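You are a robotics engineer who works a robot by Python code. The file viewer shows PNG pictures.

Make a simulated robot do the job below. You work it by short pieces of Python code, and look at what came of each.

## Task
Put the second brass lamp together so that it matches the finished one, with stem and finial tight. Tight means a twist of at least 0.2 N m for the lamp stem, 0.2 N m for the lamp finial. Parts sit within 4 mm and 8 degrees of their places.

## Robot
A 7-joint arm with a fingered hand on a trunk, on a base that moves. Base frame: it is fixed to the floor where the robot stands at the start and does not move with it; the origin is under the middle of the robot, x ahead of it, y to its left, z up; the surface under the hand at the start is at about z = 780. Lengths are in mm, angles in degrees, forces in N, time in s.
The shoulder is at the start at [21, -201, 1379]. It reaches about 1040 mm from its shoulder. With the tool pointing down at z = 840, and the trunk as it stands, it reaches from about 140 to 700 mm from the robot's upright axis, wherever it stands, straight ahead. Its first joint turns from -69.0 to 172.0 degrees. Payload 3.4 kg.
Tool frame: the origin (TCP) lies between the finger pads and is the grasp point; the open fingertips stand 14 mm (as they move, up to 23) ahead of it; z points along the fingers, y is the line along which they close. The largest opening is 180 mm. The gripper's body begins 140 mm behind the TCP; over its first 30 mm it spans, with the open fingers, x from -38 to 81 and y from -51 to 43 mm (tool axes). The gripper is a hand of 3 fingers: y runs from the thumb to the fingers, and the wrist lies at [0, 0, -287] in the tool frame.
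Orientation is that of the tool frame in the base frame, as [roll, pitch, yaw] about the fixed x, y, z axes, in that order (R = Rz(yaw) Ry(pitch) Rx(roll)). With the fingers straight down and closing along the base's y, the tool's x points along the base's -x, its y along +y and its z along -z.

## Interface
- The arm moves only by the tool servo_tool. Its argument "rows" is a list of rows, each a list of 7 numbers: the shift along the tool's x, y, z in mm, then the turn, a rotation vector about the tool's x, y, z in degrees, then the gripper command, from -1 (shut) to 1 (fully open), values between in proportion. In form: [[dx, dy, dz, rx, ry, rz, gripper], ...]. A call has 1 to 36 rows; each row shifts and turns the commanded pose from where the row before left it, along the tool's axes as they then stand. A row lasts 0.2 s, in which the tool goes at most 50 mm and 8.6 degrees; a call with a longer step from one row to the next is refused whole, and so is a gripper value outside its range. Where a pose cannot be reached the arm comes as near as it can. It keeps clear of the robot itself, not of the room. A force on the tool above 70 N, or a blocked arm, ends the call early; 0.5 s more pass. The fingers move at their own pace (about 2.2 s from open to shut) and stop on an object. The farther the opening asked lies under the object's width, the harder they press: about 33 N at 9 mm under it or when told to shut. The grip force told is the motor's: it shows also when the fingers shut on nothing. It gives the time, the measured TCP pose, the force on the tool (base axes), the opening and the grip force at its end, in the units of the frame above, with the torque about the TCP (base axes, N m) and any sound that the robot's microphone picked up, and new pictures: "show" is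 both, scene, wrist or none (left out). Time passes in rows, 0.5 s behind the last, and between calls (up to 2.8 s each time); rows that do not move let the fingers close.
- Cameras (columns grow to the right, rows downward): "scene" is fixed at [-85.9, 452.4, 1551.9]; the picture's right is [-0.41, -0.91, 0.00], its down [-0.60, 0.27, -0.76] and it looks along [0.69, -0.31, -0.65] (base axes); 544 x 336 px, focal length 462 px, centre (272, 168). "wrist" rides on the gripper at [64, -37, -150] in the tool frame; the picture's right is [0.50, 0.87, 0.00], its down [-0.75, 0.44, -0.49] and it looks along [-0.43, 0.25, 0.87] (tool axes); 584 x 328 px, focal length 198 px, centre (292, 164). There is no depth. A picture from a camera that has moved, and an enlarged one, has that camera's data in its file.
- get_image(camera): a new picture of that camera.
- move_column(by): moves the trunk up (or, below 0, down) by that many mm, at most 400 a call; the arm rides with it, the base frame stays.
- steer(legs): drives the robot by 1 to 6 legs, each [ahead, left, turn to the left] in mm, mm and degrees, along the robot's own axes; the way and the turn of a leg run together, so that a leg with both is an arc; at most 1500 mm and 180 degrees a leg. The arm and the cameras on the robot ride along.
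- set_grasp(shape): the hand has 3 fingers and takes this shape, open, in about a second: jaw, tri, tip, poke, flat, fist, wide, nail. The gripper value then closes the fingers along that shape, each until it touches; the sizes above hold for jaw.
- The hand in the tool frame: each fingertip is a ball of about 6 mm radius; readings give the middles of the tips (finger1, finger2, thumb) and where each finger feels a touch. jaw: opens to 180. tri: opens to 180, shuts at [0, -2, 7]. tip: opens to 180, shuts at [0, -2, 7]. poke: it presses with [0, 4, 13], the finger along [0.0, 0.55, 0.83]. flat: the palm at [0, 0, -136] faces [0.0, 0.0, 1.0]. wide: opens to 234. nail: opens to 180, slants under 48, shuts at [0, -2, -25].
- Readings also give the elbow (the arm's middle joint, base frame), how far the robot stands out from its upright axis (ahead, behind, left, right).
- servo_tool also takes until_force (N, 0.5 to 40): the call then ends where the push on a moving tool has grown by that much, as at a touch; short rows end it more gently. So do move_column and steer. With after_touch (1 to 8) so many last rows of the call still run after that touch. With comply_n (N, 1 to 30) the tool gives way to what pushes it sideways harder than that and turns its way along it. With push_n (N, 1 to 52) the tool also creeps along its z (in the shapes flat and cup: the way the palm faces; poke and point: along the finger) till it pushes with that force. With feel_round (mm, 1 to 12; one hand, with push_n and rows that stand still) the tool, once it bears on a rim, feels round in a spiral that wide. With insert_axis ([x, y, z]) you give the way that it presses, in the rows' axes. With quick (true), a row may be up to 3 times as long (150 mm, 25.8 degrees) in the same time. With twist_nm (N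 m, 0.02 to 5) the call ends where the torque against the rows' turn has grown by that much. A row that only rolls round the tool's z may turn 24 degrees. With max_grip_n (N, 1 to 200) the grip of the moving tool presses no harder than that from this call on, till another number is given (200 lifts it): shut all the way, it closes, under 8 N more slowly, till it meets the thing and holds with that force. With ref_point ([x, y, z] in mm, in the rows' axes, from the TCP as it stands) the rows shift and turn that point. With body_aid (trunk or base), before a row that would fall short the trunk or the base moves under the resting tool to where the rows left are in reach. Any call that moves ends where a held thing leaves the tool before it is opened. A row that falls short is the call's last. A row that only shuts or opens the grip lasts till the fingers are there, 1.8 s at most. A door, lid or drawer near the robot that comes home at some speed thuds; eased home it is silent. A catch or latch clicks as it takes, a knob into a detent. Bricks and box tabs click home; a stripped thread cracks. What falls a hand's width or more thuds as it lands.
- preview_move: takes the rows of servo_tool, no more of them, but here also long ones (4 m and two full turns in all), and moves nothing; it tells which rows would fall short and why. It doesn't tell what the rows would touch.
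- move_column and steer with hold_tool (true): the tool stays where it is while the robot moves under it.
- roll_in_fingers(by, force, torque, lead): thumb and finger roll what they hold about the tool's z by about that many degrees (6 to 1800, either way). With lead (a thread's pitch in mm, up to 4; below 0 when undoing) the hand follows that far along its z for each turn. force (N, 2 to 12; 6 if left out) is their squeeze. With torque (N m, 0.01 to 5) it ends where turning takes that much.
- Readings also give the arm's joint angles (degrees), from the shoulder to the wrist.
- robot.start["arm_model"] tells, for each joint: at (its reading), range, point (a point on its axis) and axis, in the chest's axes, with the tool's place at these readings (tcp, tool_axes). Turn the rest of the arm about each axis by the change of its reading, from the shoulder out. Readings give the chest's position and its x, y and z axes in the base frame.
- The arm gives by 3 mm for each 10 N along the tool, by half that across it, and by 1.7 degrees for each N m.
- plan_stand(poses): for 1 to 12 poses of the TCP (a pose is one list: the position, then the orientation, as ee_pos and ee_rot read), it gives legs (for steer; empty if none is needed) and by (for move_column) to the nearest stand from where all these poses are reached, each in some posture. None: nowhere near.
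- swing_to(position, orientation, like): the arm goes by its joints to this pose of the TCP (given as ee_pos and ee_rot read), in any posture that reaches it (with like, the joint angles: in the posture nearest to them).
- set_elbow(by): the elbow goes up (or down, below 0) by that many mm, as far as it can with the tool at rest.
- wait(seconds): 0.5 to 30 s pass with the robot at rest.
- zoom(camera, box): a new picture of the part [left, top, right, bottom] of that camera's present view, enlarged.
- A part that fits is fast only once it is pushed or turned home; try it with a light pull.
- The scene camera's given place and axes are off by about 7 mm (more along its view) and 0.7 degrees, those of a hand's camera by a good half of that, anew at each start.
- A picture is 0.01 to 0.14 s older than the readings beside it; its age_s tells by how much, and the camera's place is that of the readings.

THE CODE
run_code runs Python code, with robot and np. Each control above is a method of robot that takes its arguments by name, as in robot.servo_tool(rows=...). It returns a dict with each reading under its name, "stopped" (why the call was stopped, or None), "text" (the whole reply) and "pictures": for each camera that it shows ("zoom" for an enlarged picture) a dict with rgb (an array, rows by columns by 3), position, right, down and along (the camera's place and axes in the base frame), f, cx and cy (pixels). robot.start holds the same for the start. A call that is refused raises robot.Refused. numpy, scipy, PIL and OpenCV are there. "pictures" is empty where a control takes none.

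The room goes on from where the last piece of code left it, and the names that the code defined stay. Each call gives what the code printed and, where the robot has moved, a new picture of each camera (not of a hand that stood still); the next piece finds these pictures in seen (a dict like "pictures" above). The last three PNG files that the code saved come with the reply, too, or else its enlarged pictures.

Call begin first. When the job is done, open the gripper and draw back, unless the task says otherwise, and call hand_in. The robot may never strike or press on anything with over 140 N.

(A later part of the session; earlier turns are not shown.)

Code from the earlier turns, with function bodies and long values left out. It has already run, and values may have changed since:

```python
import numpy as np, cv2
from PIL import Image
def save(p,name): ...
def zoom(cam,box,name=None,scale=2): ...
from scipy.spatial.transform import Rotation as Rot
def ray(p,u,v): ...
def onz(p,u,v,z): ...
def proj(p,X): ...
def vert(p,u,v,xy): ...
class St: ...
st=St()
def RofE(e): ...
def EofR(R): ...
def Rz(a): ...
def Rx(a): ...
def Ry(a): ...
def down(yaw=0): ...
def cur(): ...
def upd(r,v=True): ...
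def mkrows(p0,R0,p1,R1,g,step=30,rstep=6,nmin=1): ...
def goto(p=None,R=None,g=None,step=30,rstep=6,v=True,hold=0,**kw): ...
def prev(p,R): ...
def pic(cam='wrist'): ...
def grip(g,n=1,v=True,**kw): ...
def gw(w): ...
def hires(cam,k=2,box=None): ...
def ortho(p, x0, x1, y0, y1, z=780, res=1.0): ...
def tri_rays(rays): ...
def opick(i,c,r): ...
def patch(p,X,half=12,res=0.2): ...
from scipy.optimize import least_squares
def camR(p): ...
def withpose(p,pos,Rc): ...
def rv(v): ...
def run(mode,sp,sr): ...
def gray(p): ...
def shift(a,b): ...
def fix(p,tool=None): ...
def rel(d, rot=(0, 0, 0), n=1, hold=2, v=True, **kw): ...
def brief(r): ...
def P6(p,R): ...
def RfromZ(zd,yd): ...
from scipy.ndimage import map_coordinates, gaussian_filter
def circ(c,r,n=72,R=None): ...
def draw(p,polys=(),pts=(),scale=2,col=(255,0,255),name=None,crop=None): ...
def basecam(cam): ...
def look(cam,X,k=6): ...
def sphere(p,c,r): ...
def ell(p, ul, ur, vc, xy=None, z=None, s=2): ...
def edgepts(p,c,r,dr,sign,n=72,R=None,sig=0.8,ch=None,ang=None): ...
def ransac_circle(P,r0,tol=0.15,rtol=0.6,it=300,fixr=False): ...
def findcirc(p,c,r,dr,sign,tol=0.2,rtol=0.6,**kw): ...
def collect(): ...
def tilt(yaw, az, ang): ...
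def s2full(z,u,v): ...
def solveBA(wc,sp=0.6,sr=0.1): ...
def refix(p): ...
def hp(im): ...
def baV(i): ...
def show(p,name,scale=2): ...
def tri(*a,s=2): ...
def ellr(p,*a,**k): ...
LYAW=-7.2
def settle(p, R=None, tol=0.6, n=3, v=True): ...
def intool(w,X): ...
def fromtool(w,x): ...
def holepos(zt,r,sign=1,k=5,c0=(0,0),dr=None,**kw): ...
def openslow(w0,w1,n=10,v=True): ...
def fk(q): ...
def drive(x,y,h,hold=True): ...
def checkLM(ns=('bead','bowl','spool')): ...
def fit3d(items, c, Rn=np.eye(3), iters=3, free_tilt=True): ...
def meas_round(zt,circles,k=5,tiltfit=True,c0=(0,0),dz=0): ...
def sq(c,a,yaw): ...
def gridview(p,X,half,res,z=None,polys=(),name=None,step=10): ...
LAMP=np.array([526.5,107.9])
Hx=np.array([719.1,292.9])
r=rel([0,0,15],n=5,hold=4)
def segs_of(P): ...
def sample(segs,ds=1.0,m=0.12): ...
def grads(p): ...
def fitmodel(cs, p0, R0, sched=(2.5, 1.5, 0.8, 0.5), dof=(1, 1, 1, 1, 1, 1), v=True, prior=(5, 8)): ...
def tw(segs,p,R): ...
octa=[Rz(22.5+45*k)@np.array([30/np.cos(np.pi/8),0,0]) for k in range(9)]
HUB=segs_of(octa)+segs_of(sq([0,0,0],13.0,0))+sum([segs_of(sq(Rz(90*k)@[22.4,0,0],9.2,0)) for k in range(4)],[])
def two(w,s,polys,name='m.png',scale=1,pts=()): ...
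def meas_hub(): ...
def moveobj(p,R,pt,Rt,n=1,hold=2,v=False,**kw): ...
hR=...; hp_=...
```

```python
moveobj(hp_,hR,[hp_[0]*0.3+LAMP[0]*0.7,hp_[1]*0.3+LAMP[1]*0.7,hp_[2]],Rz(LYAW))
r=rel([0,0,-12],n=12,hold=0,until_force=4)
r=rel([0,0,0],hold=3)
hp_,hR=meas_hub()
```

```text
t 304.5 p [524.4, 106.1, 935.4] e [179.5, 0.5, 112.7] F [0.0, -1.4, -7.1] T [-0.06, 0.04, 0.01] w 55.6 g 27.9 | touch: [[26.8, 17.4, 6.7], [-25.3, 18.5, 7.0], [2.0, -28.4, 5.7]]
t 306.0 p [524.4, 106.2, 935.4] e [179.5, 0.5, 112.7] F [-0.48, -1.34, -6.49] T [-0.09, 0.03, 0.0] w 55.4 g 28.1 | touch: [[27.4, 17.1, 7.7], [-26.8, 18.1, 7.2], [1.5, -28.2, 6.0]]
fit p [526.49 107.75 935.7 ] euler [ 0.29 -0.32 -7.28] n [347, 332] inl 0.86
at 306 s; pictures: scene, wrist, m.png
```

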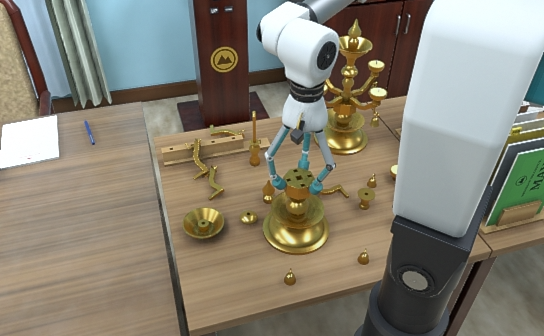

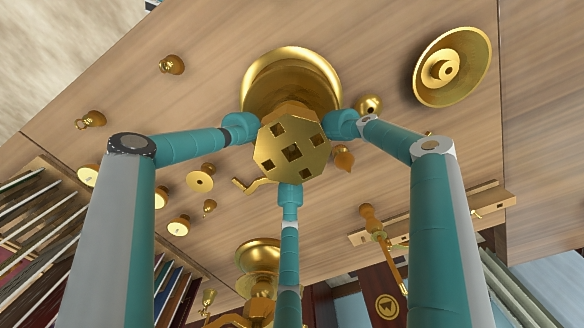

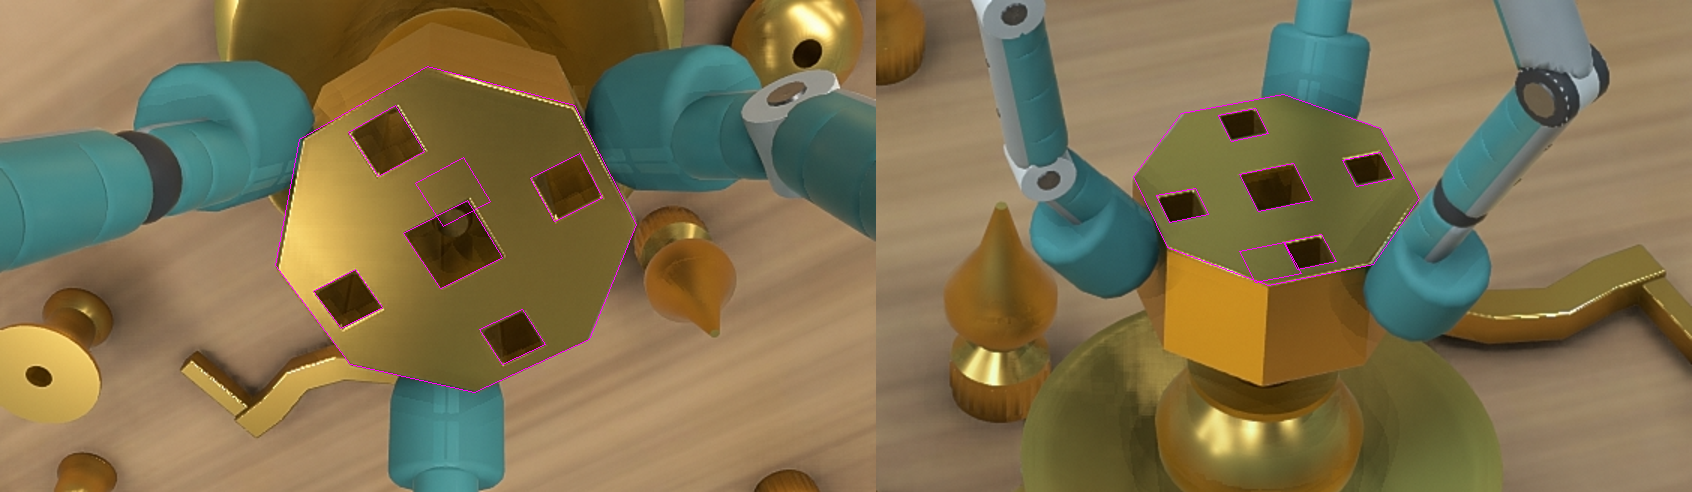

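```python
rel([0,-0.5,0],v=False)
r=rel([0,0,-26],n=16,hold=0,until_force=6)
r=rel([0,0,0],hold=3)
hp_,hR=meas_hub()
```

```text
t 311.1 p [525.3, 107.0, 910.8] e [179.5, 0.4, 112.7] F [-0.6, -2.2, -2.1] T [0.02, 0.09, 0.0] w 55.9 g 28.1 | touch: [[26.5, 16.8, 7.8], [-25.6, 18.1, 6.9], [1.4, -28.0, 6.3]]
t 312.5 p [525.2, 107.0, 910.8] e [179.5, 0.4, 112.8] F [0.16, -1.27, -2.59] T [0.02, 0.05, 0.0] w 55.9 g 28.5 | touch: [[27.5, 17.7, 7.2], [-25.7, 18.5, 7.4], [0.8, -28.1, 6.2]]
fit p [527.43 108.02 911.21] euler [ 1.96  0.43 -6.67] n [356, 337] inl 0.57
at 313 s; pictures: scene, wrist, m.png
```

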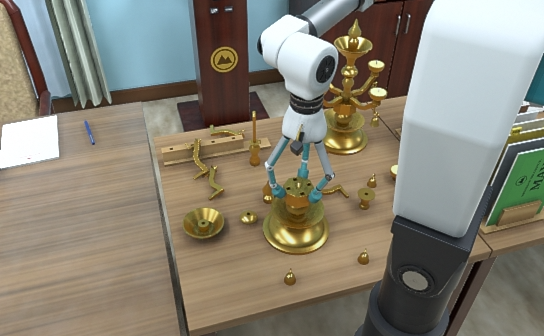

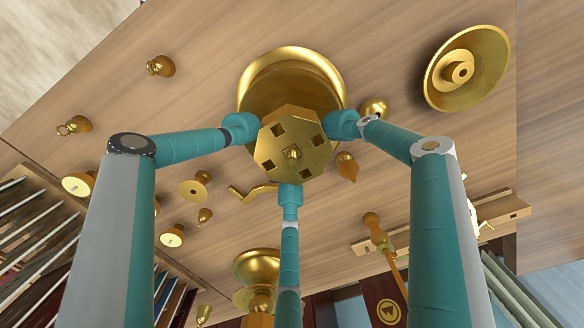

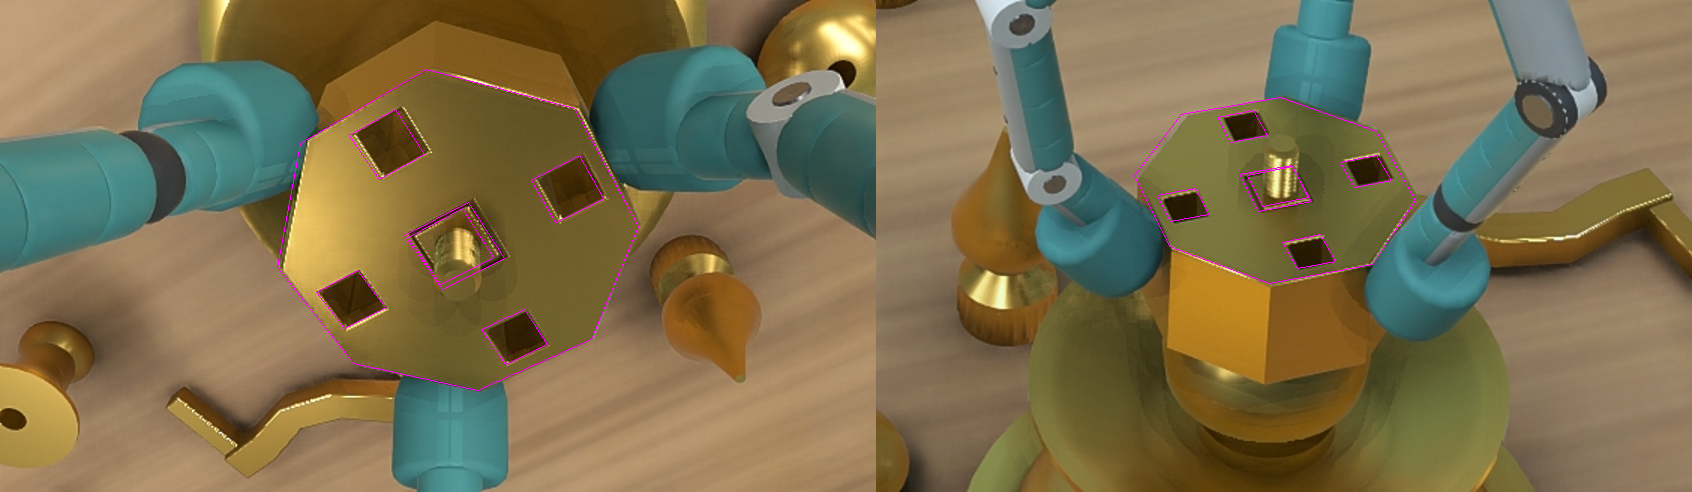

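```python
openslow(54,76,6)
goto([*cur()[0][:2],975],step=20)
w=look('wrist',[*LAMP,911],4); s=look('scene',[*LAMP,900],6)
HP,HR=fitmodel([(w,HUB),(s,HUB)],[*LAMP,911.3],Rz(LYAW),dof=(1,1,1,0,0,1)); two(w,s,tw(HUB,HP,HR),scale=1.5)
goto([610,-10,975],down(240),g=gw(100)); 
goto([610,-40,880],down(240),hold=2); print(st.last['elbow'],st.last['joint angles'])
D1=look('wrist',[600,-10,790],2.5); gridview(D1,[600,-10,793],60,0.12,name='z1.png');
```

```text
t 315.6 p [525.1, 106.5, 910.4] e [179.4, 0.4, 112.7] F [0.07, -0.97, -1.03] T [0.02, 0.0, 0.02] w 75.1 g 0.1 | 
t 316.8 p [525.1, 105.8, 974.2] e [179.4, 0.4, 112.7] F [-0.3, 0.5, -0.1] T [0.04, -0.01, 0.0] w 75.2 g 0.1 | 
fit p [527.17 107.67 911.17] euler [ 0.    0.   -6.79] n [384, 388] inl 0.7
t 319.2 p [610.8, -9.4, 974.1] e [-179.8, 0.1, 60.4] F [0.1, 0.2, 0.9] T [0.0, 0.03, 0.0] w 100.3 g 0.0 | 
t 320.6 p [609.6, -40.0, 879.8] e [180.0, 0.1, 60.0] F [0.25, 0.45, -0.07] T [0.0, 0.0, 0.0] w 100.3 g 0.0 | 
[583.0, -346.2, 1345.1] [62.9, 85.0, -98.1, 123.7, -113.7, 63.2, -70.5]
at 321 s; pictures: scene, wrist, m.png, z1.png
```

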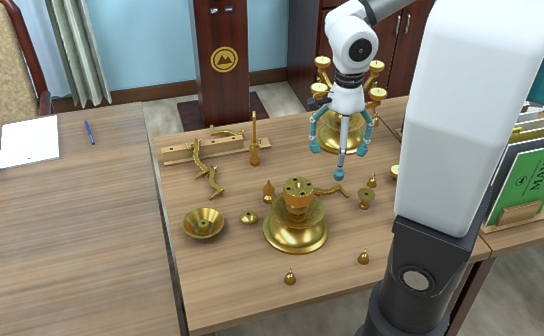

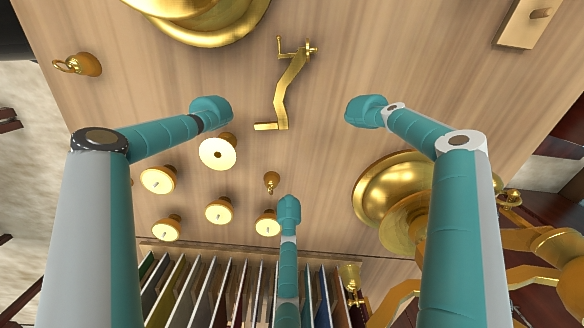

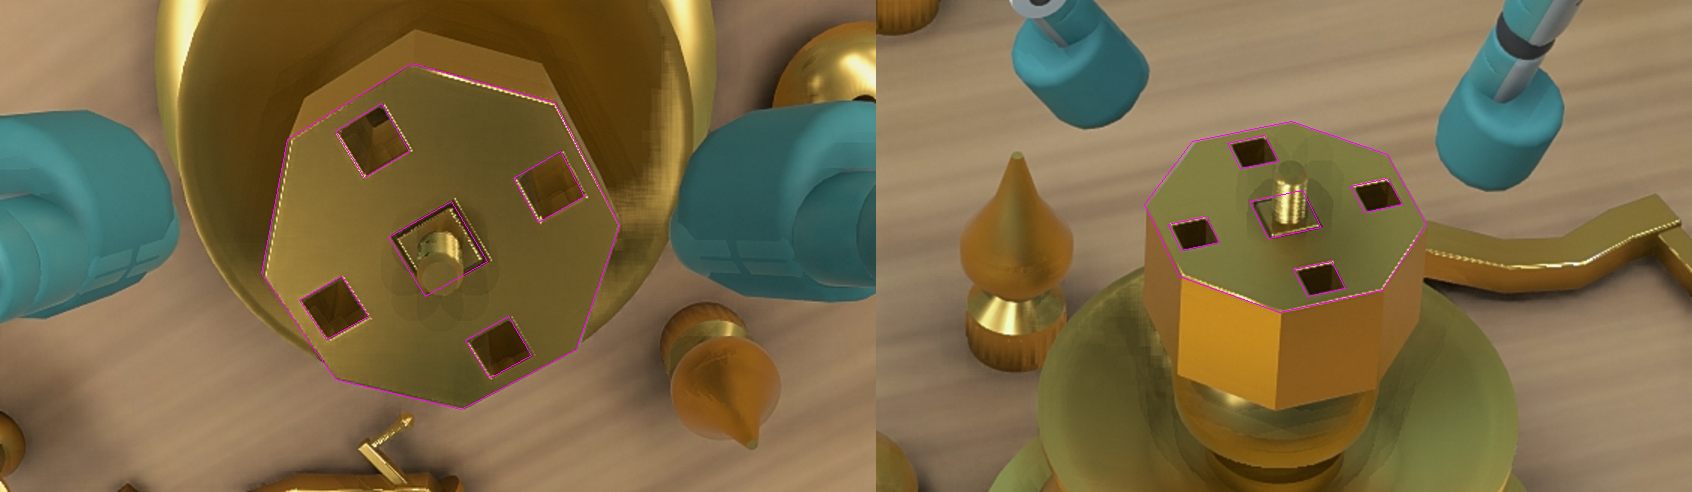

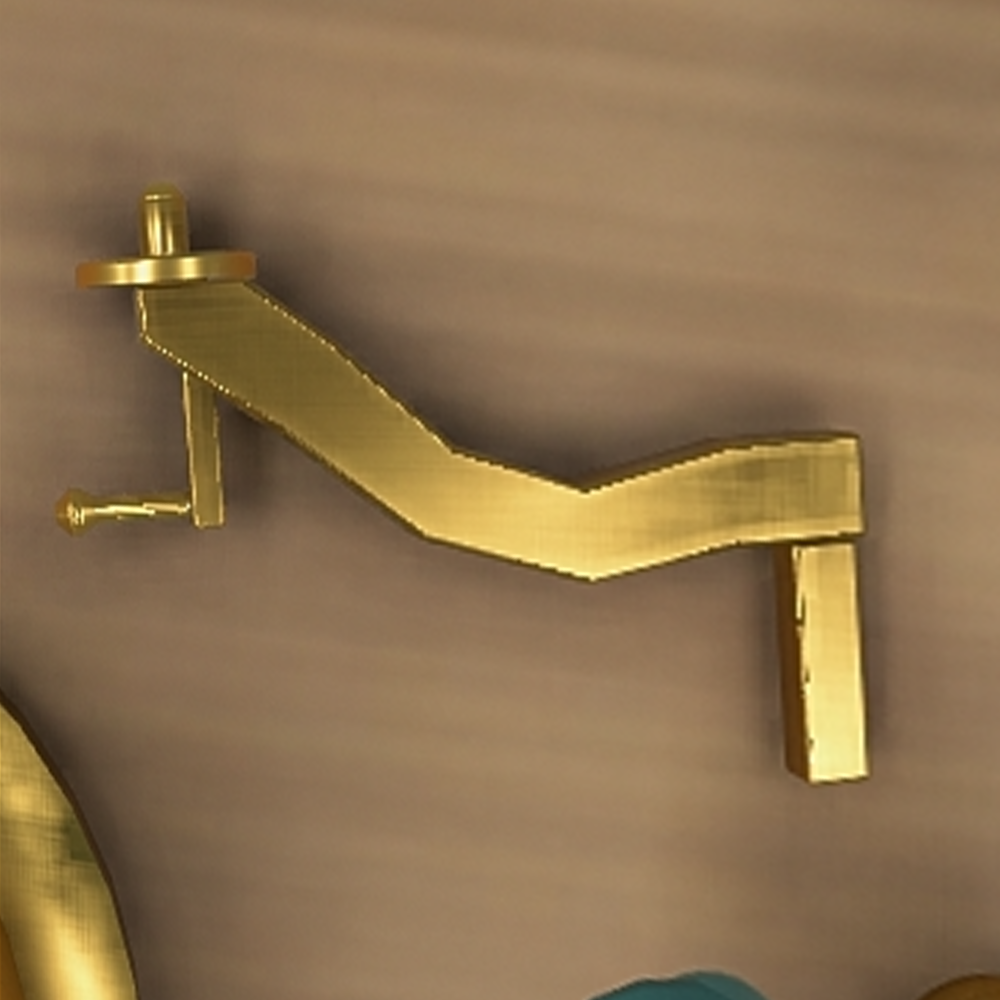

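```python
goto([590,-20,880],down(325),hold=2)
D2=look('wrist',[600,-10,790],2.5); gridview(D2,[600,-10,793],60,0.12,name='z1.png');
Ds=look('scene',[600,-10,790],6); gridview(Ds,[600,-10,793],60,0.12,name='z2.png');
```

```text
t 324.2 p [591.2, -21.2, 879.4] e [179.8, -0.2, 145.0] F [-0.04, -0.02, 0.07] T [0.0, -0.03, -0.01] w 100.3 g 0.1 |
at 324 s; pictures: scene, wrist, z1.png, z2.png
```

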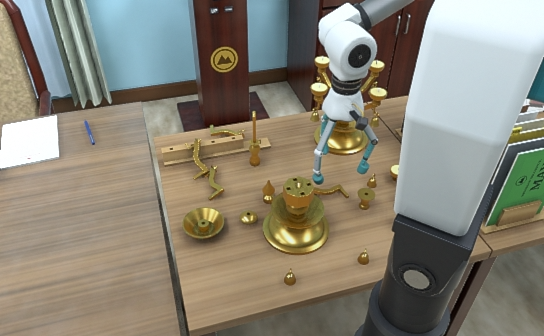

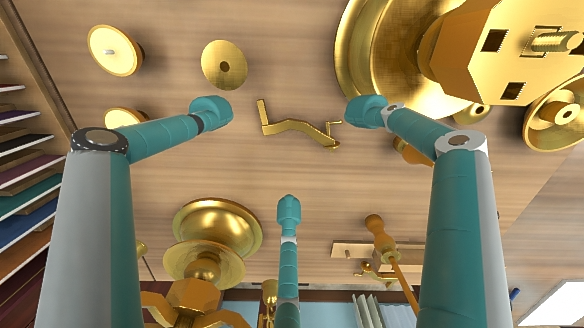

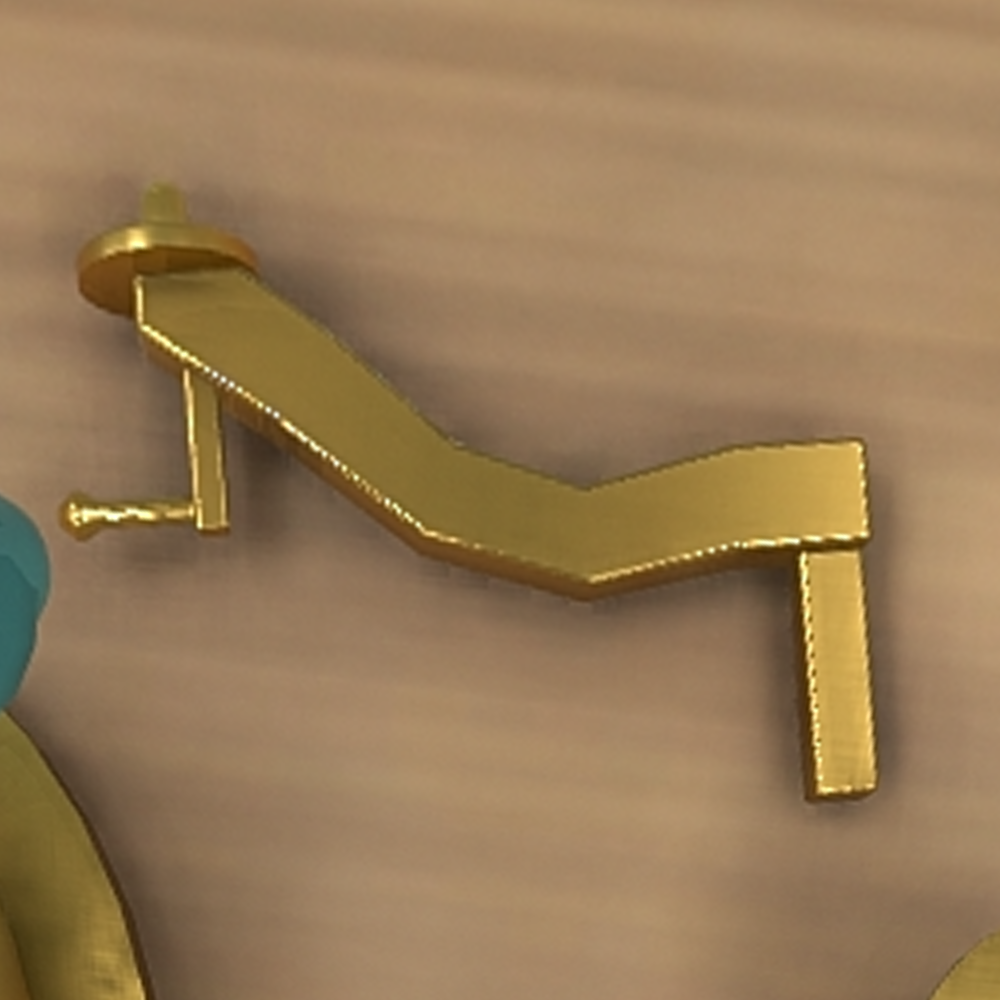

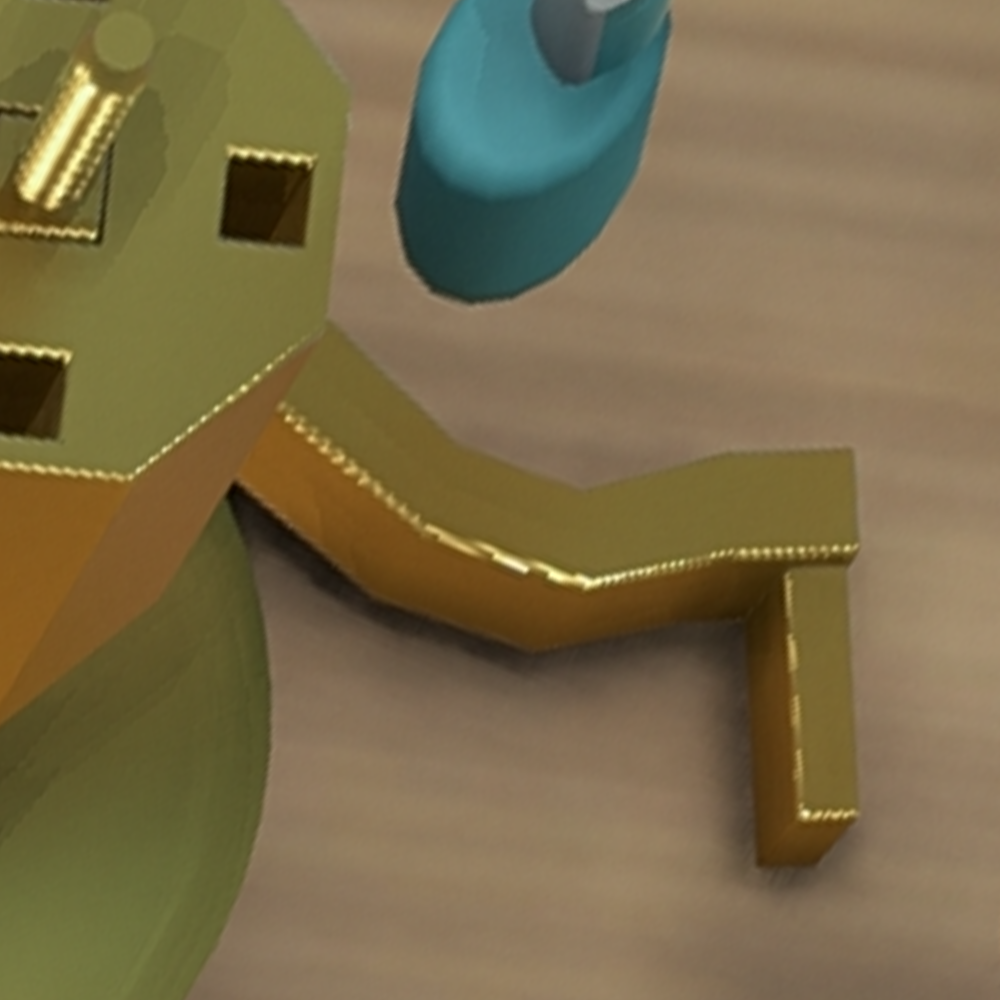

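```python
def gray_(p,X,half,res,c,r):
    P=np.array([X[0]+half-res*r,X[1]+half-res*c,X[2]]); d=P-p['position']; return p['position'],d/np.linalg.norm(d)
pk=dict(it=[(858,437),(864,441),(853,449)],ib=[(864,535),(869,544),(858,549)],t1=[(725,446),(730,448),(725,453)],tv=[(585,493),(586,490),(583,491)],t3=[(451,452),(453,446),(455,444)],
 t4=[(325,342),(325,331)],te=[(240,281),(240,270)],ot=[(137,288),(135,277)],ob=[(141,337),(140,328)],b3=[(426,536),(426,534),(425,532)],bv=[(593,582),(594,584),(590,586)],b1=[(735,543),(735,549),(730,555)],
 pe1=[(808,783),(815,798),(802,819)],pe2=[(868,778),(876,794),(858,816)],pt1=[(794,547),(802,553),(787,572)],pt2=[(854,543),(862,549),(846,569)],knob=[(73,512),(77,515)],root=[(192,509),(196,514)],pin=[(162,182),(161,181)],dl=[(75,275),(77,274)],dr=[(257,263),(259,262)])
PT={}
for n,l in pk.items():
    X,e=tri_rays([gray_(c,[600,-10,793],60,.12,*q) for c,q in zip([D1,D2,Ds],l)]); PT[n]=X; print(n,X,np.round(e,2))
face=np.array([PT[k] for k in ['it','ib','t1','tv','t3','t4','te','ot','ob','b3','bv','b1']]); m=face.mean(0); n_=np.linalg.svd(face-m)[2][2]; n_*=np.sign(n_[2]); print(n_)
up=(PT['pt1']+PT['pt2']-PT['pe1']-PT['pe2']); up-=n_*(up@n_); up/=np.linalg.norm(up); u_=np.cross(n_,up)
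RA=np.stack([u_,n_,up],1); print(np.linalg.det(RA)); o=(PT['pt1']+PT['pt2'])/2; o=o+n_*((m-o)@n_)-n_*5
for k,X in PT.items(): print(k,RA.T@(X-o))
```

```text
it [607.67 -53.71 791.23] [0.17 0.28 0.19]
ib [595.62 -54.42 791.03] [0.05 0.34 0.29]
t1 [606.51 -37.53 792.04] [0.25 0.19 0.07]
tv [601.03 -20.16 793.06] [0.19 0.21 0.21]
t3 [605.96  -4.16 793.87] [0.25 0.3  0.07]
t4 [618.99  10.97 795.68] [0.28 0.28]
te [626.23  21.05 795.68] [0.28 0.28]
ot [625.34  33.36 795.93] [0.17 0.17]
ob [619.55  32.89 795.33] [0.18 0.18]
b3 [595.82  -1.02 793.29] [0.13 0.12 0.21]
bv [590.13 -21.25 792.42] [0.05 0.06 0.11]
b1 [594.66 -38.5  791.57] [0.15 0.16 0.02]
pe1 [565.08 -48.51 788.99] [0.24 0.13 0.3 ]
pe2 [565.7  -55.85 788.59] [0.1  0.16 0.09]
pt1 [594.32 -46.52 789.83] [0.27 0.35 0.12]
pt2 [594.83 -53.82 789.67] [0.27 0.38 0.13]
knob [598.55  41.17 791.78] [0.14 0.14]
root [598.86  26.86 791.27] [0.09 0.09]
pin [638.1   30.58 793.37] [0.03 0.03]
dl [627.06  40.88 793.01] [0.13 0.13]
dr [628.5   19.04 793.  ] [0.13 0.13]
[-0.04 -0.05  1.  ]
1.0000000000000002
it [-4.39  4.74 12.87]
ib [-4.26  5.02  0.8 ]
t1 [11.86  4.86 12.85]
tv [29.6   5.28  8.62]
t3 [45.23  5.18 14.66]
t4 [59.48  5.81 28.76]
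te [69.02  5.08 36.66]
ot [81.36  4.8  36.62]
ob [81.27  4.44 30.8 ]
b3 [49.05  4.83  4.74]
bv [29.25  5.1  -2.34]
b1 [11.71  4.87  0.96]
pe1 [  3.69   3.85 -29.31]
pe2 [ -3.69   3.77 -29.21]
pt1 [ 3.66  3.52 -0.  ]
pt2 [-3.66  3.67  0.  ]
knob [90.84  1.3  10.29]
root [76.53  1.43  9.6 ]
pin [77.59  1.89 49.06]
dl [88.6   1.48 38.73]
dr [66.74  2.41 38.68]
at 324 s; pictures: none, as the robot has not moved
```

```python
goto([590,0,975],down(300),g=gw(30))
Rt=down(300); STUD=np.array([526.7,107.8,926.3]); res=[]
for (rad,lat) in [(0,0),(8,0),(16,0),(24,0),(8,8),(16,10),(0,8)]:
    off=Rt@np.array([lat,-(21+rad),0]); P=STUD-off
    goto([P[0],P[1],948],Rt,hold=2,v=False); settle([P[0],P[1],948],Rt,v=False,tol=0.8)
    r=rel([0,0,-21],n=14,hold=0,until_force=2,v=False)
    if r['stopped']: r=rel([0,0,-1],hold=3,v=False)
    b=basecam('wrist'); print((rad,lat),'stud in tool',intool(b,STUD),'F',r.get('mean force'),r.get('touch'),r['fingertips'][2])
    goto([P[0],P[1],948],Rt,v=False)
```

```text
t 325.8 p [589.5, 1.6, 975.5] e [-179.9, 0.3, 119.6] F [0.0, 0.4, 0.2] T [0.0, 0.0, 0.01] w 29.8 g 0.1 | 
(0, 0) stud in tool [ -0.33 -20.6   13.97] F [-0.67, 0.69, 3.25] [None, None, [-0.5, -23.2, 14.3]] [0.0, -20.9, 6.5]
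(8, 0) stud in tool [  0.1  -30.22   6.99] F [2.42, 1.16, 2.25] [None, None, [-1.1, -26.4, 8.1]] [0.0, -21.1, 6.8]
(16, 0) stud in tool [ -0.36 -37.84  -0.73] F None None [-0.5, -21.9, 6.8]
(24, 0) stud in tool [ -0.52 -44.46   0.57] F None None [-0.5, -21.9, 6.8]
(8, 8) stud in tool [  9.05 -28.95   1.5 ] F None None [-0.5, -21.9, 6.8]
(16, 10) stud in tool [  9.66 -37.84   0.22] F None None [-0.5, -21.9, 6.8]
(0, 8) stud in tool [  8.43 -20.66   8.18] F [1.17, -1.78, 1.86] [None, None, [4.4, -20.9, 9.4]] [0.4, -21.6, 8.1]
at 369 s; pictures: scene, wrist
```

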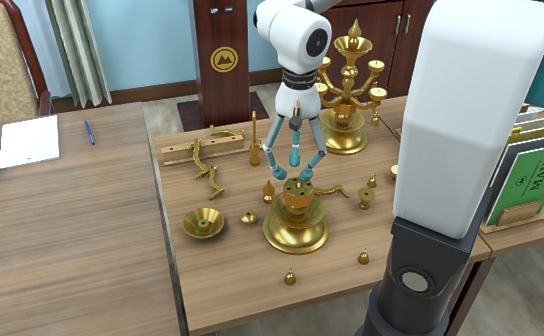

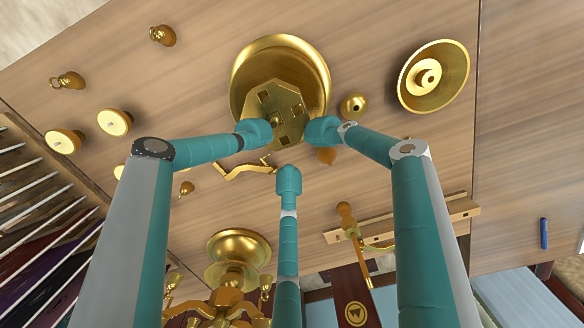

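```python
POLY=np.array([(-4.3,12),(11.8,12),(29.5,7.7),(45.2,13.8),(59.5,27.6),(69,35.8),(81.3,35.8),(81.3,29.9),(49,3.8),(29.3,-3.2),(11.7,0),(-4.3,0)])
PEG=np.array([(-3.75,0),(3.75,0),(3.75,-30.2),(-3.75,-30.2)])
HOOKB=np.array([(73.2,22),(76.6,25),(76.6,6.8),(73.2,6.8)])
def prism_edges(poly,h,eye,skip=()):
    # poly clockwise in (x,z); faces at y=+-h
    out=[];n=len(poly);vis=[]
    for i in range(n):
        a,b=poly[i],poly[(i+1)%n]; t=b-a; nn=np.array([-t[1],t[0]]); vis.append((eye[[0,2]]-a)@nn>0)
    for i in range(n):
        a,b=poly[i],poly[(i+1)%n]
        if i not in skip:
            for y in (h,-h):
                if vis[i] or eye[1]*np.sign(y)>h: out.append((np.array([a[0],y,a[1]]),np.array([b[0],y,b[1]])))
        t0=a-poly[i-1];t1=b-a; cr=t0[0]*t1[1]-t0[1]*t1[0]; sharp=abs(cr)/np.linalg.norm(t0)/np.linalg.norm(t1)>0.7
        if ((vis[i]!=vis[i-1] and cr<0) or (sharp and vis[i] and vis[i-1])) and i not in skip and (i-1)%n not in skip: out.append((np.array([a[0],-h,a[1]]),np.array([a[0],h,a[1]])))
    return out
def disc_edges(c,r,z0,z1,eye,n=24):
    out=[]
    for z,sg in ((z0,-1),(z1,1)):
        P=circ([c[0],c[1],z],r,n)
        for a,b in segs_of(P):
            m=(a+b)/2; nn=m-[c[0],c[1],z]
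            if (eye-m)@nn>0 or ((eye[2]-z)*sg>0 and sg>0): out.append((a,b))
    return out
def ARM(cam,p,R):
    eye=R.T@(cam['position']-p)
    return prism_edges(POLY,5,eye,skip=(5,))+prism_edges(PEG,3.75,eye,skip=(0,))+disc_edges((77.6,0),11,36.2,39.2,eye)+prism_edges(HOOKB,1.5,eye,skip=(0,))
def armdraw(cam,p,R): return tw(ARM(cam,p,R),p,R)+[sphere(cam,p+R@[90.8,0,9.4],2.7)]
def pair(cams,fn,name='m.png',scale=1.5):
    ims=[draw(c,fn(c),scale=scale) for c in cams]; h=min(len(i) for i in ims); Image.fromarray(np.hstack([i[:h] for i in ims])).save(name)
aD,RD_=fitmodel([(D1,ARM),(D2,ARM)],o+RA@[0,0,0.9],RA,sched=(1.5,1,0.6,0.5))
pair([D1,D2],lambda c:armdraw(c,aD,RD_))
print('lowest points',[(aD+RD_@np.array(q))[2].round(1) for q in [(-4.3,-5,12),(-4.3,-5,0),(0,-3.75,-30),(77.6,-11,37)]])
# grasp in the arm frame
th=np.radians(20); GY=np.array([np.sin(th),0,-np.cos(th)]); GR=RfromZ([0,-1,0],GY)
GC=np.array([37.9,0,3.4])
def arm2tool(p,R,lift=0): return p+R@(GC+np.array([0,7+lift,0])),R@GR
def socket(k): 
    Rk=HR@Rz(90*k); return HP+Rk@[22.4,0,0],Rk
for k in range(4):
    p,R=socket(k); tp,tR=arm2tool(p+[0,0,35],R); print(k,tp,EofR(tR),robot.plan_stand(poses=[P6(tp,tR),P6(tp-[0,0,35],tR)])['text'])
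print(EofR(arm2tool(aD,RD_)[1]))
```

```text
fit p [595.81 -50.02 785.4 ] euler [87.24 -3.44 94.15] n [527, 528] inl 0.73
lowest points [np.float64(780.7), np.float64(780.2), np.float64(780.2), np.float64(780.9)]
0 [587.87 107.49 949.57] [-90.    20.   173.21] legs: [[0.0, 0.0, 15.0]]
by: -100.0
1 [527.35 168.38 949.57] [-90.    20.   -96.79] legs: [[-75.0, 0.0, 0.0]]
by: 0.0
2 [466.46 107.86 949.57] [-90.    20.    -6.79] legs: []
by: 0.0
3 [526.98  46.97 949.57] [-90.    20.    83.21] legs: []
by: -100.0
[-178.59    4.18 -105.89]
at 369 s; pictures: scene, wrist, m.png
```

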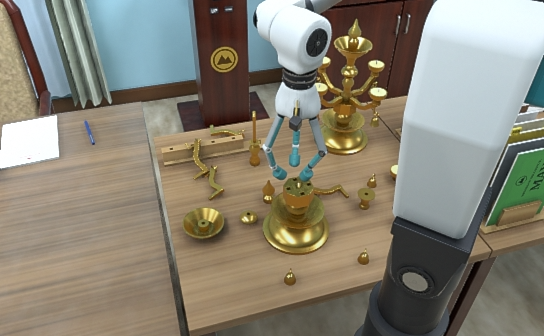

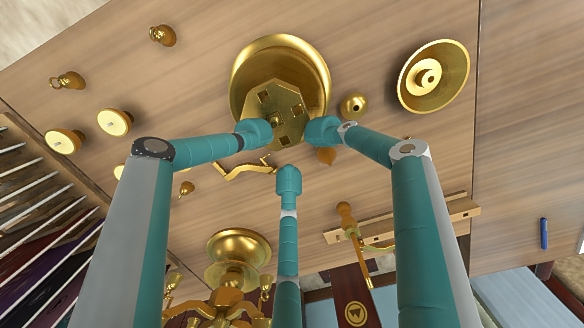

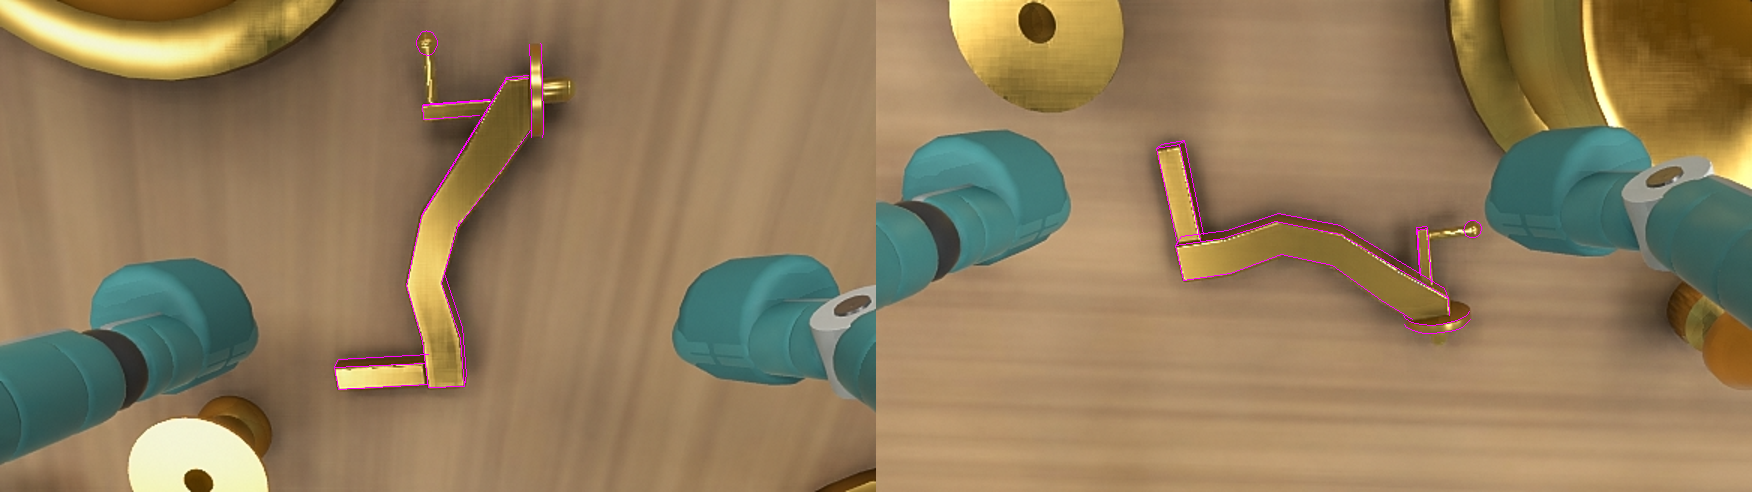

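```python
GC=np.array([38.4,0,2.4])
tp,tR=arm2tool(aD,RD_,lift=1.5); print(tp)
goto([590,0,980],down(300),v=False)
goto([590,0,980],down(190),v=False)
goto([tp[0],tp[1],980],down(74),g=gw(32)); print(st.last['elbow'],st.last['joint angles'])
goto(tp-tR[:,2]*30,tR,hold=2); settle(tp-tR[:,2]*30,tR); print(st.last['elbow'])
w=look('wrist',tp,2.5)
aD2,RD2=fitmodel([(w,ARM)],aD,RD_,dof=(1,1,0,0,0,1)); pair([w],lambda c:armdraw(c,aD2,RD2),scale=2)
```

```text
[595.06 -12.16 796.29]
t 379.0 p [595.8, -13.6, 981.3] e [-179.9, 0.1, -105.6] F [0.8, -0.2, 0.3] T [0.0, -0.01, -0.01] w 32.5 g 0.0 | 
[574.2, -355.7, 1359.7] [64.5, 87.5, -83.2, 133.0, -104.3, 77.3, 97.7]
t 380.9 p [596.4, -13.9, 827.8] e [-178.3, 3.9, -105.9] F [0.21, -0.37, -0.58] T [-0.02, 0.0, 0.0] w 32.5 g 0.0 | 
tcp [593.46 -14.92 825.91] err [0.3  0.86 0.3 ]
[599.7, -328.4, 1314.9]
fit p [596.5  -49.37 785.4 ] euler [87.24 -3.44 94.49] n [477] inl 0.64
at 383 s; pictures: scene, wrist, m.png
```

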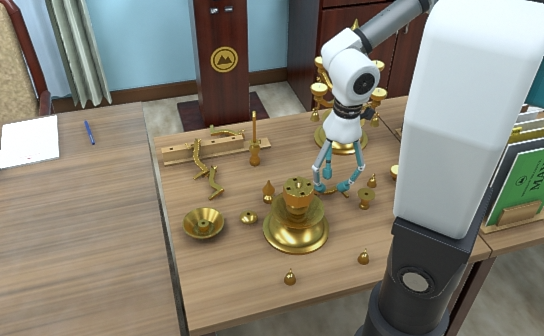

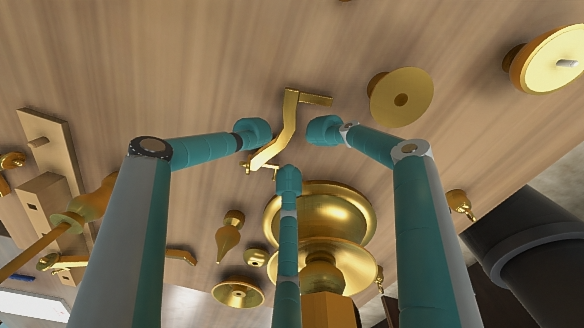

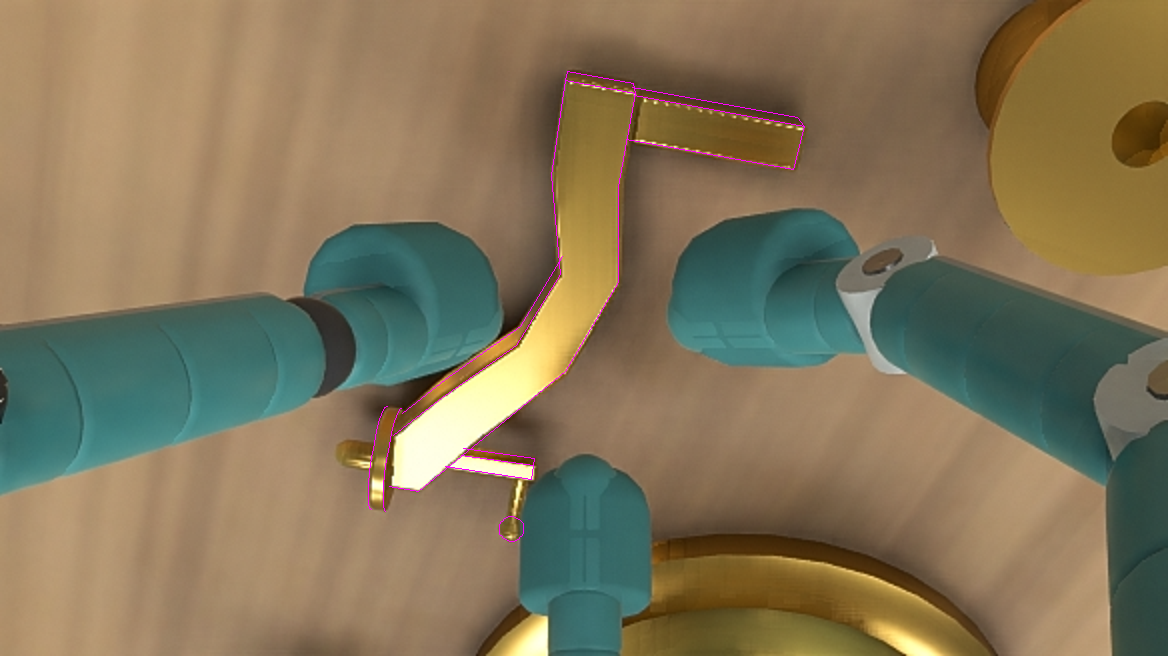

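```python
aD,RD_=aD2*0.5+aD*0.5,RD2
tp,tR=arm2tool(aD,RD_,lift=1.3)
r=goto(tp-tR[:,2]*6,tR,step=5,hold=2); settle(tp-tR[:,2]*6,tR)
r=rel(tR[:,2]*6,n=6,hold=0,until_force=2); r=rel([0,0,0],hold=3); print(basecam('wrist')['tcp'],tp)
r=grip(gw(18),2); r=grip(-1,5,max_grip_n=15); print(r['fingertips'])
w=look('wrist',tp,2.5); a1,R1=fitmodel([(w,ARM)],aD,RD_); 
r=rel([0,0,15],n=5,hold=4); print(r['fingertips'])
w2=look('wrist',tp+[0,0,15],2.5); a2,R2=fitmodel([(w2,ARM)],a1+[0,0,15],R1)
Image.fromarray(np.hstack([draw(w,armdraw(w,a1,R1),scale=1.5),draw(w2,armdraw(w2,a2,R2),scale=1.5)])).save('m.png')
```

```text
t 384.4 p [595.7, -13.8, 801.8] e [-178.8, 4.0, -105.6] F [0.09, 0.14, -0.78] T [-0.01, -0.06, 0.0] w 32.5 g 0.0 | 
tcp [593.74 -12.61 800.99] err [1.19 0.4  1.09]
t 388.5 p [596.0, -12.5, 796.9] e [-178.8, 4.0, -105.8] F [-0.9, -0.9, 1.0] T [0.01, -0.01, -0.03] w 32.1 g 0.1 | touch: [[20.9, 8.0, 14.6], -, -]
t 389.3 p [596.0, -12.7, 796.9] e [-178.7, 3.9, -105.8] F [0.02, 0.04, 0.48] T [-0.03, 0.03, -0.01] w 32.1 g 0.1 | touch: [[20.6, 8.0, 14.2], -, -]
[594.8  -12.88 796.37] [595.19 -11.83 796.09]
t 391.0 p [596.0, -12.7, 796.9] e [-178.6, 4.0, -105.9] F [-0.25, -0.14, 0.13] T [-0.03, 0.02, 0.02] w 18.7 g 2.4 | touch: [[10.7, 1.5, 6.2], [-9.3, 0.7, 6.5], [-0.4, -9.8, 6.8]]
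t 392.2 p [596.2, -12.6, 796.6] e [-178.6, 4.0, -105.9] F [0.1, 0.1, 0.07] T [-0.01, 0.0, 0.02] w 16.8 g 10.2 | touch: [[5.1, 1.4, 5.9], [-7.4, 0.9, 5.7], [0.4, -11.8, 5.6]]
[[5.6, 5.1, 5.4], [-7.0, 4.7, 5.6], [0.1, -13.7, 5.8]]
fit p [596.23 -48.14 776.41] euler [103.17 -12.34  94.57] n [458] inl 0.6
t 394.1 p [597.6, -10.7, 811.1] e [-178.7, 4.0, -105.9] F [-0.32, -0.29, -1.64] T [-0.02, 0.01, 0.02] w 16.2 g 15.2 | touch: [[2.9, 2.6, 5.0], [-2.5, 3.0, 5.3], [-0.4, -9.4, 6.1]]
[[4.0, 5.1, 3.4], [-3.9, 6.4, 4.9], [-0.9, -13.2, 6.5]]
fit p [596.43 -46.25 790.09] euler [103.56 -10.67  93.78] n [472] inl 0.48
at 394 s; pictures: scene, wrist, m.png
```

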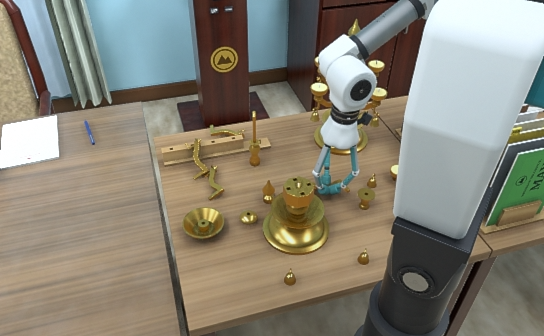

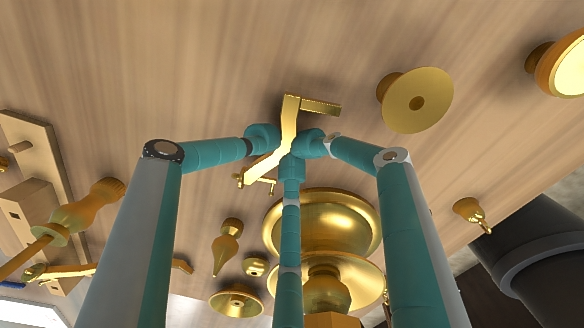

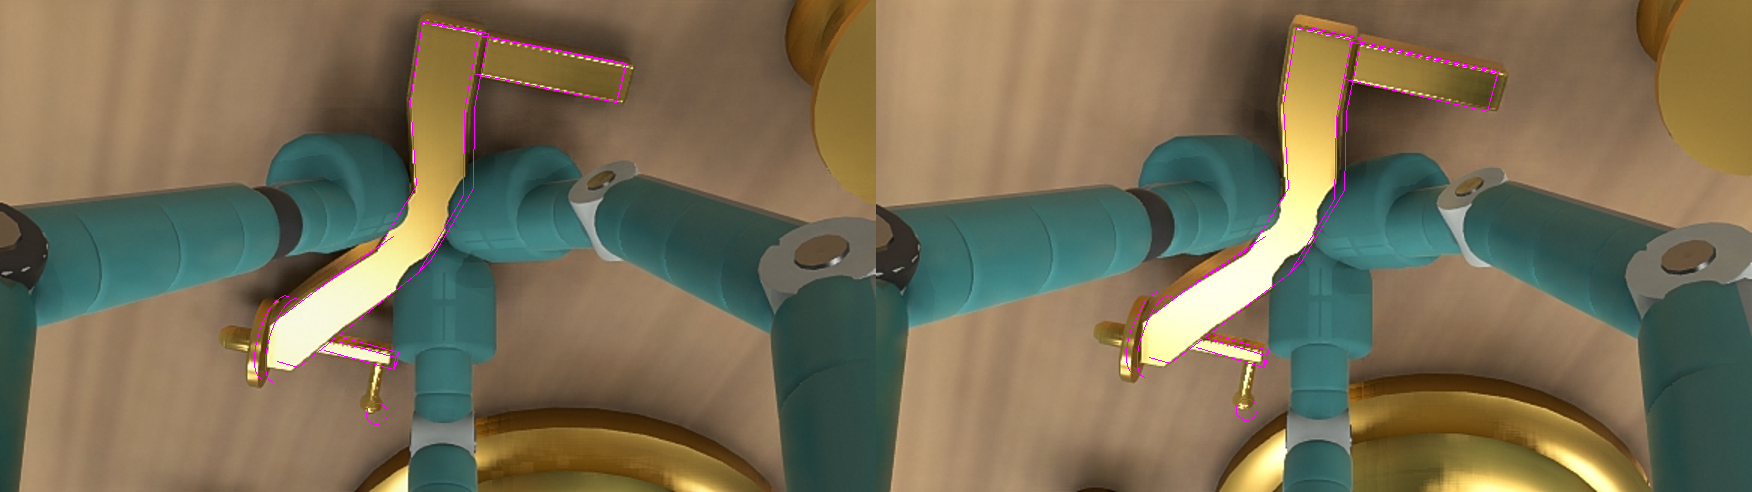

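```python
r=rel([0,0,-15],n=8,hold=0,until_force=2.5)
openslow(12,32,6)
r=rel([0,0,6],hold=2)
w=look('wrist',tp,2.5)
aD2,RD2=fitmodel([(w,ARM)],aD,RD_,dof=(1,1,0,0,0,1))
tp,tR=arm2tool(aD2,RD2,lift=1.6)
settle(tp-tR[:,2]*4,tR)
r=rel(tR[:,2]*4,n=4,hold=2); print(basecam('wrist')['tcp'],tp)
for ww in (20,14,10,7):
    r=grip(gw(ww),4,max_grip_n=200); print(ww,r['fingertips'])
```

```text
t 396.1 p [596.6, -13.3, 795.3] e [-178.7, 4.0, -105.9] F [0.5, 0.3, -0.8] T [0.01, 0.01, 0.02] w 16.2 g 15.0 | touch: [[3.2, 2.4, 5.5], [-2.8, 2.9, 5.4], [0.5, -9.6, 6.1]]
t 398.3 p [597.1, -13.3, 795.1] e [-178.6, 4.0, -105.9] F [-0.16, -0.09, -0.11] T [0.02, 0.01, 0.0] w 32.4 g 0.1 | 
t 398.9 p [596.4, -11.8, 801.3] e [-178.6, 4.0, -105.9] F [0.3, -0.22, 0.81] T [-0.01, -0.06, 0.0] w 32.8 g 0.0 | 
fit p [598.08 -50.86 785.4 ] euler [87.24 -3.44 93.94] n [467] inl 0.63
tcp [597.11 -13.55 800.74] err [ 0.17  0.29 -0.36]
t 400.9 p [597.7, -12.6, 796.4] e [-178.6, 4.0, -105.9] F [0.33, -0.08, 0.36] T [0.02, -0.01, 0.0] w 32.8 g 0.1 | 
[597.14 -12.43 797.06] [597.46 -13.01 796.39]
t 402.8 p [597.8, -12.6, 796.8] e [-178.6, 4.0, -105.9] F [-0.22, 0.0, 0.41] T [0.0, -0.02, 0.0] w 17.5 g 1.3 | touch: [-, [-11.8, 2.0, 7.3], [0.3, -8.9, 6.3]]
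20 [[13.7, 7.2, 7.2], [-13.2, 8.3, 7.2], [0.2, -15.4, 7.2]]
t 404.4 p [597.4, -14.0, 797.3] e [-178.6, 4.0, -105.9] F [-0.18, 0.17, 0.41] T [0.01, -0.02, 0.03] w 15.4 g 4.8 | touch: [[6.6, 1.1, 6.5], [-7.0, 2.3, 6.1], [-0.1, -9.8, 7.1]]
14 [[7.1, 5.7, 5.9], [-6.9, 6.3, 6.2], [-0.3, -14.3, 7.2]]
t 405.8 p [597.9, -13.8, 796.9] e [-178.7, 4.0, -105.9] F [-0.12, 0.2, -0.07] T [-0.01, 0.0, 0.0] w 16.2 g 23.4 | touch: [[3.9, 0.3, 6.0], [-4.2, 2.1, 5.6], [0.3, -10.7, 6.8]]
10 [[4.9, 5.2, 4.9], [-5.2, 4.7, 5.4], [-0.2, -13.2, 6.4]]
t 407.1 p [597.9, -13.6, 796.9] e [-178.7, 4.0, -105.9] F [0.07, -0.02, 0.13] T [0.02, 0.0, 0.0] w 17.4 g 33.3 | touch: [[3.2, 1.1, 5.6], [-2.9, 2.6, 6.4], [-0.5, -9.7, 4.5]]
7 [[4.0, 5.0, 4.2], [-4.2, 5.6, 4.2], [-0.3, -12.7, 4.8]]
at 407 s; pictures: scene, wrist, 744_zoom.png
```

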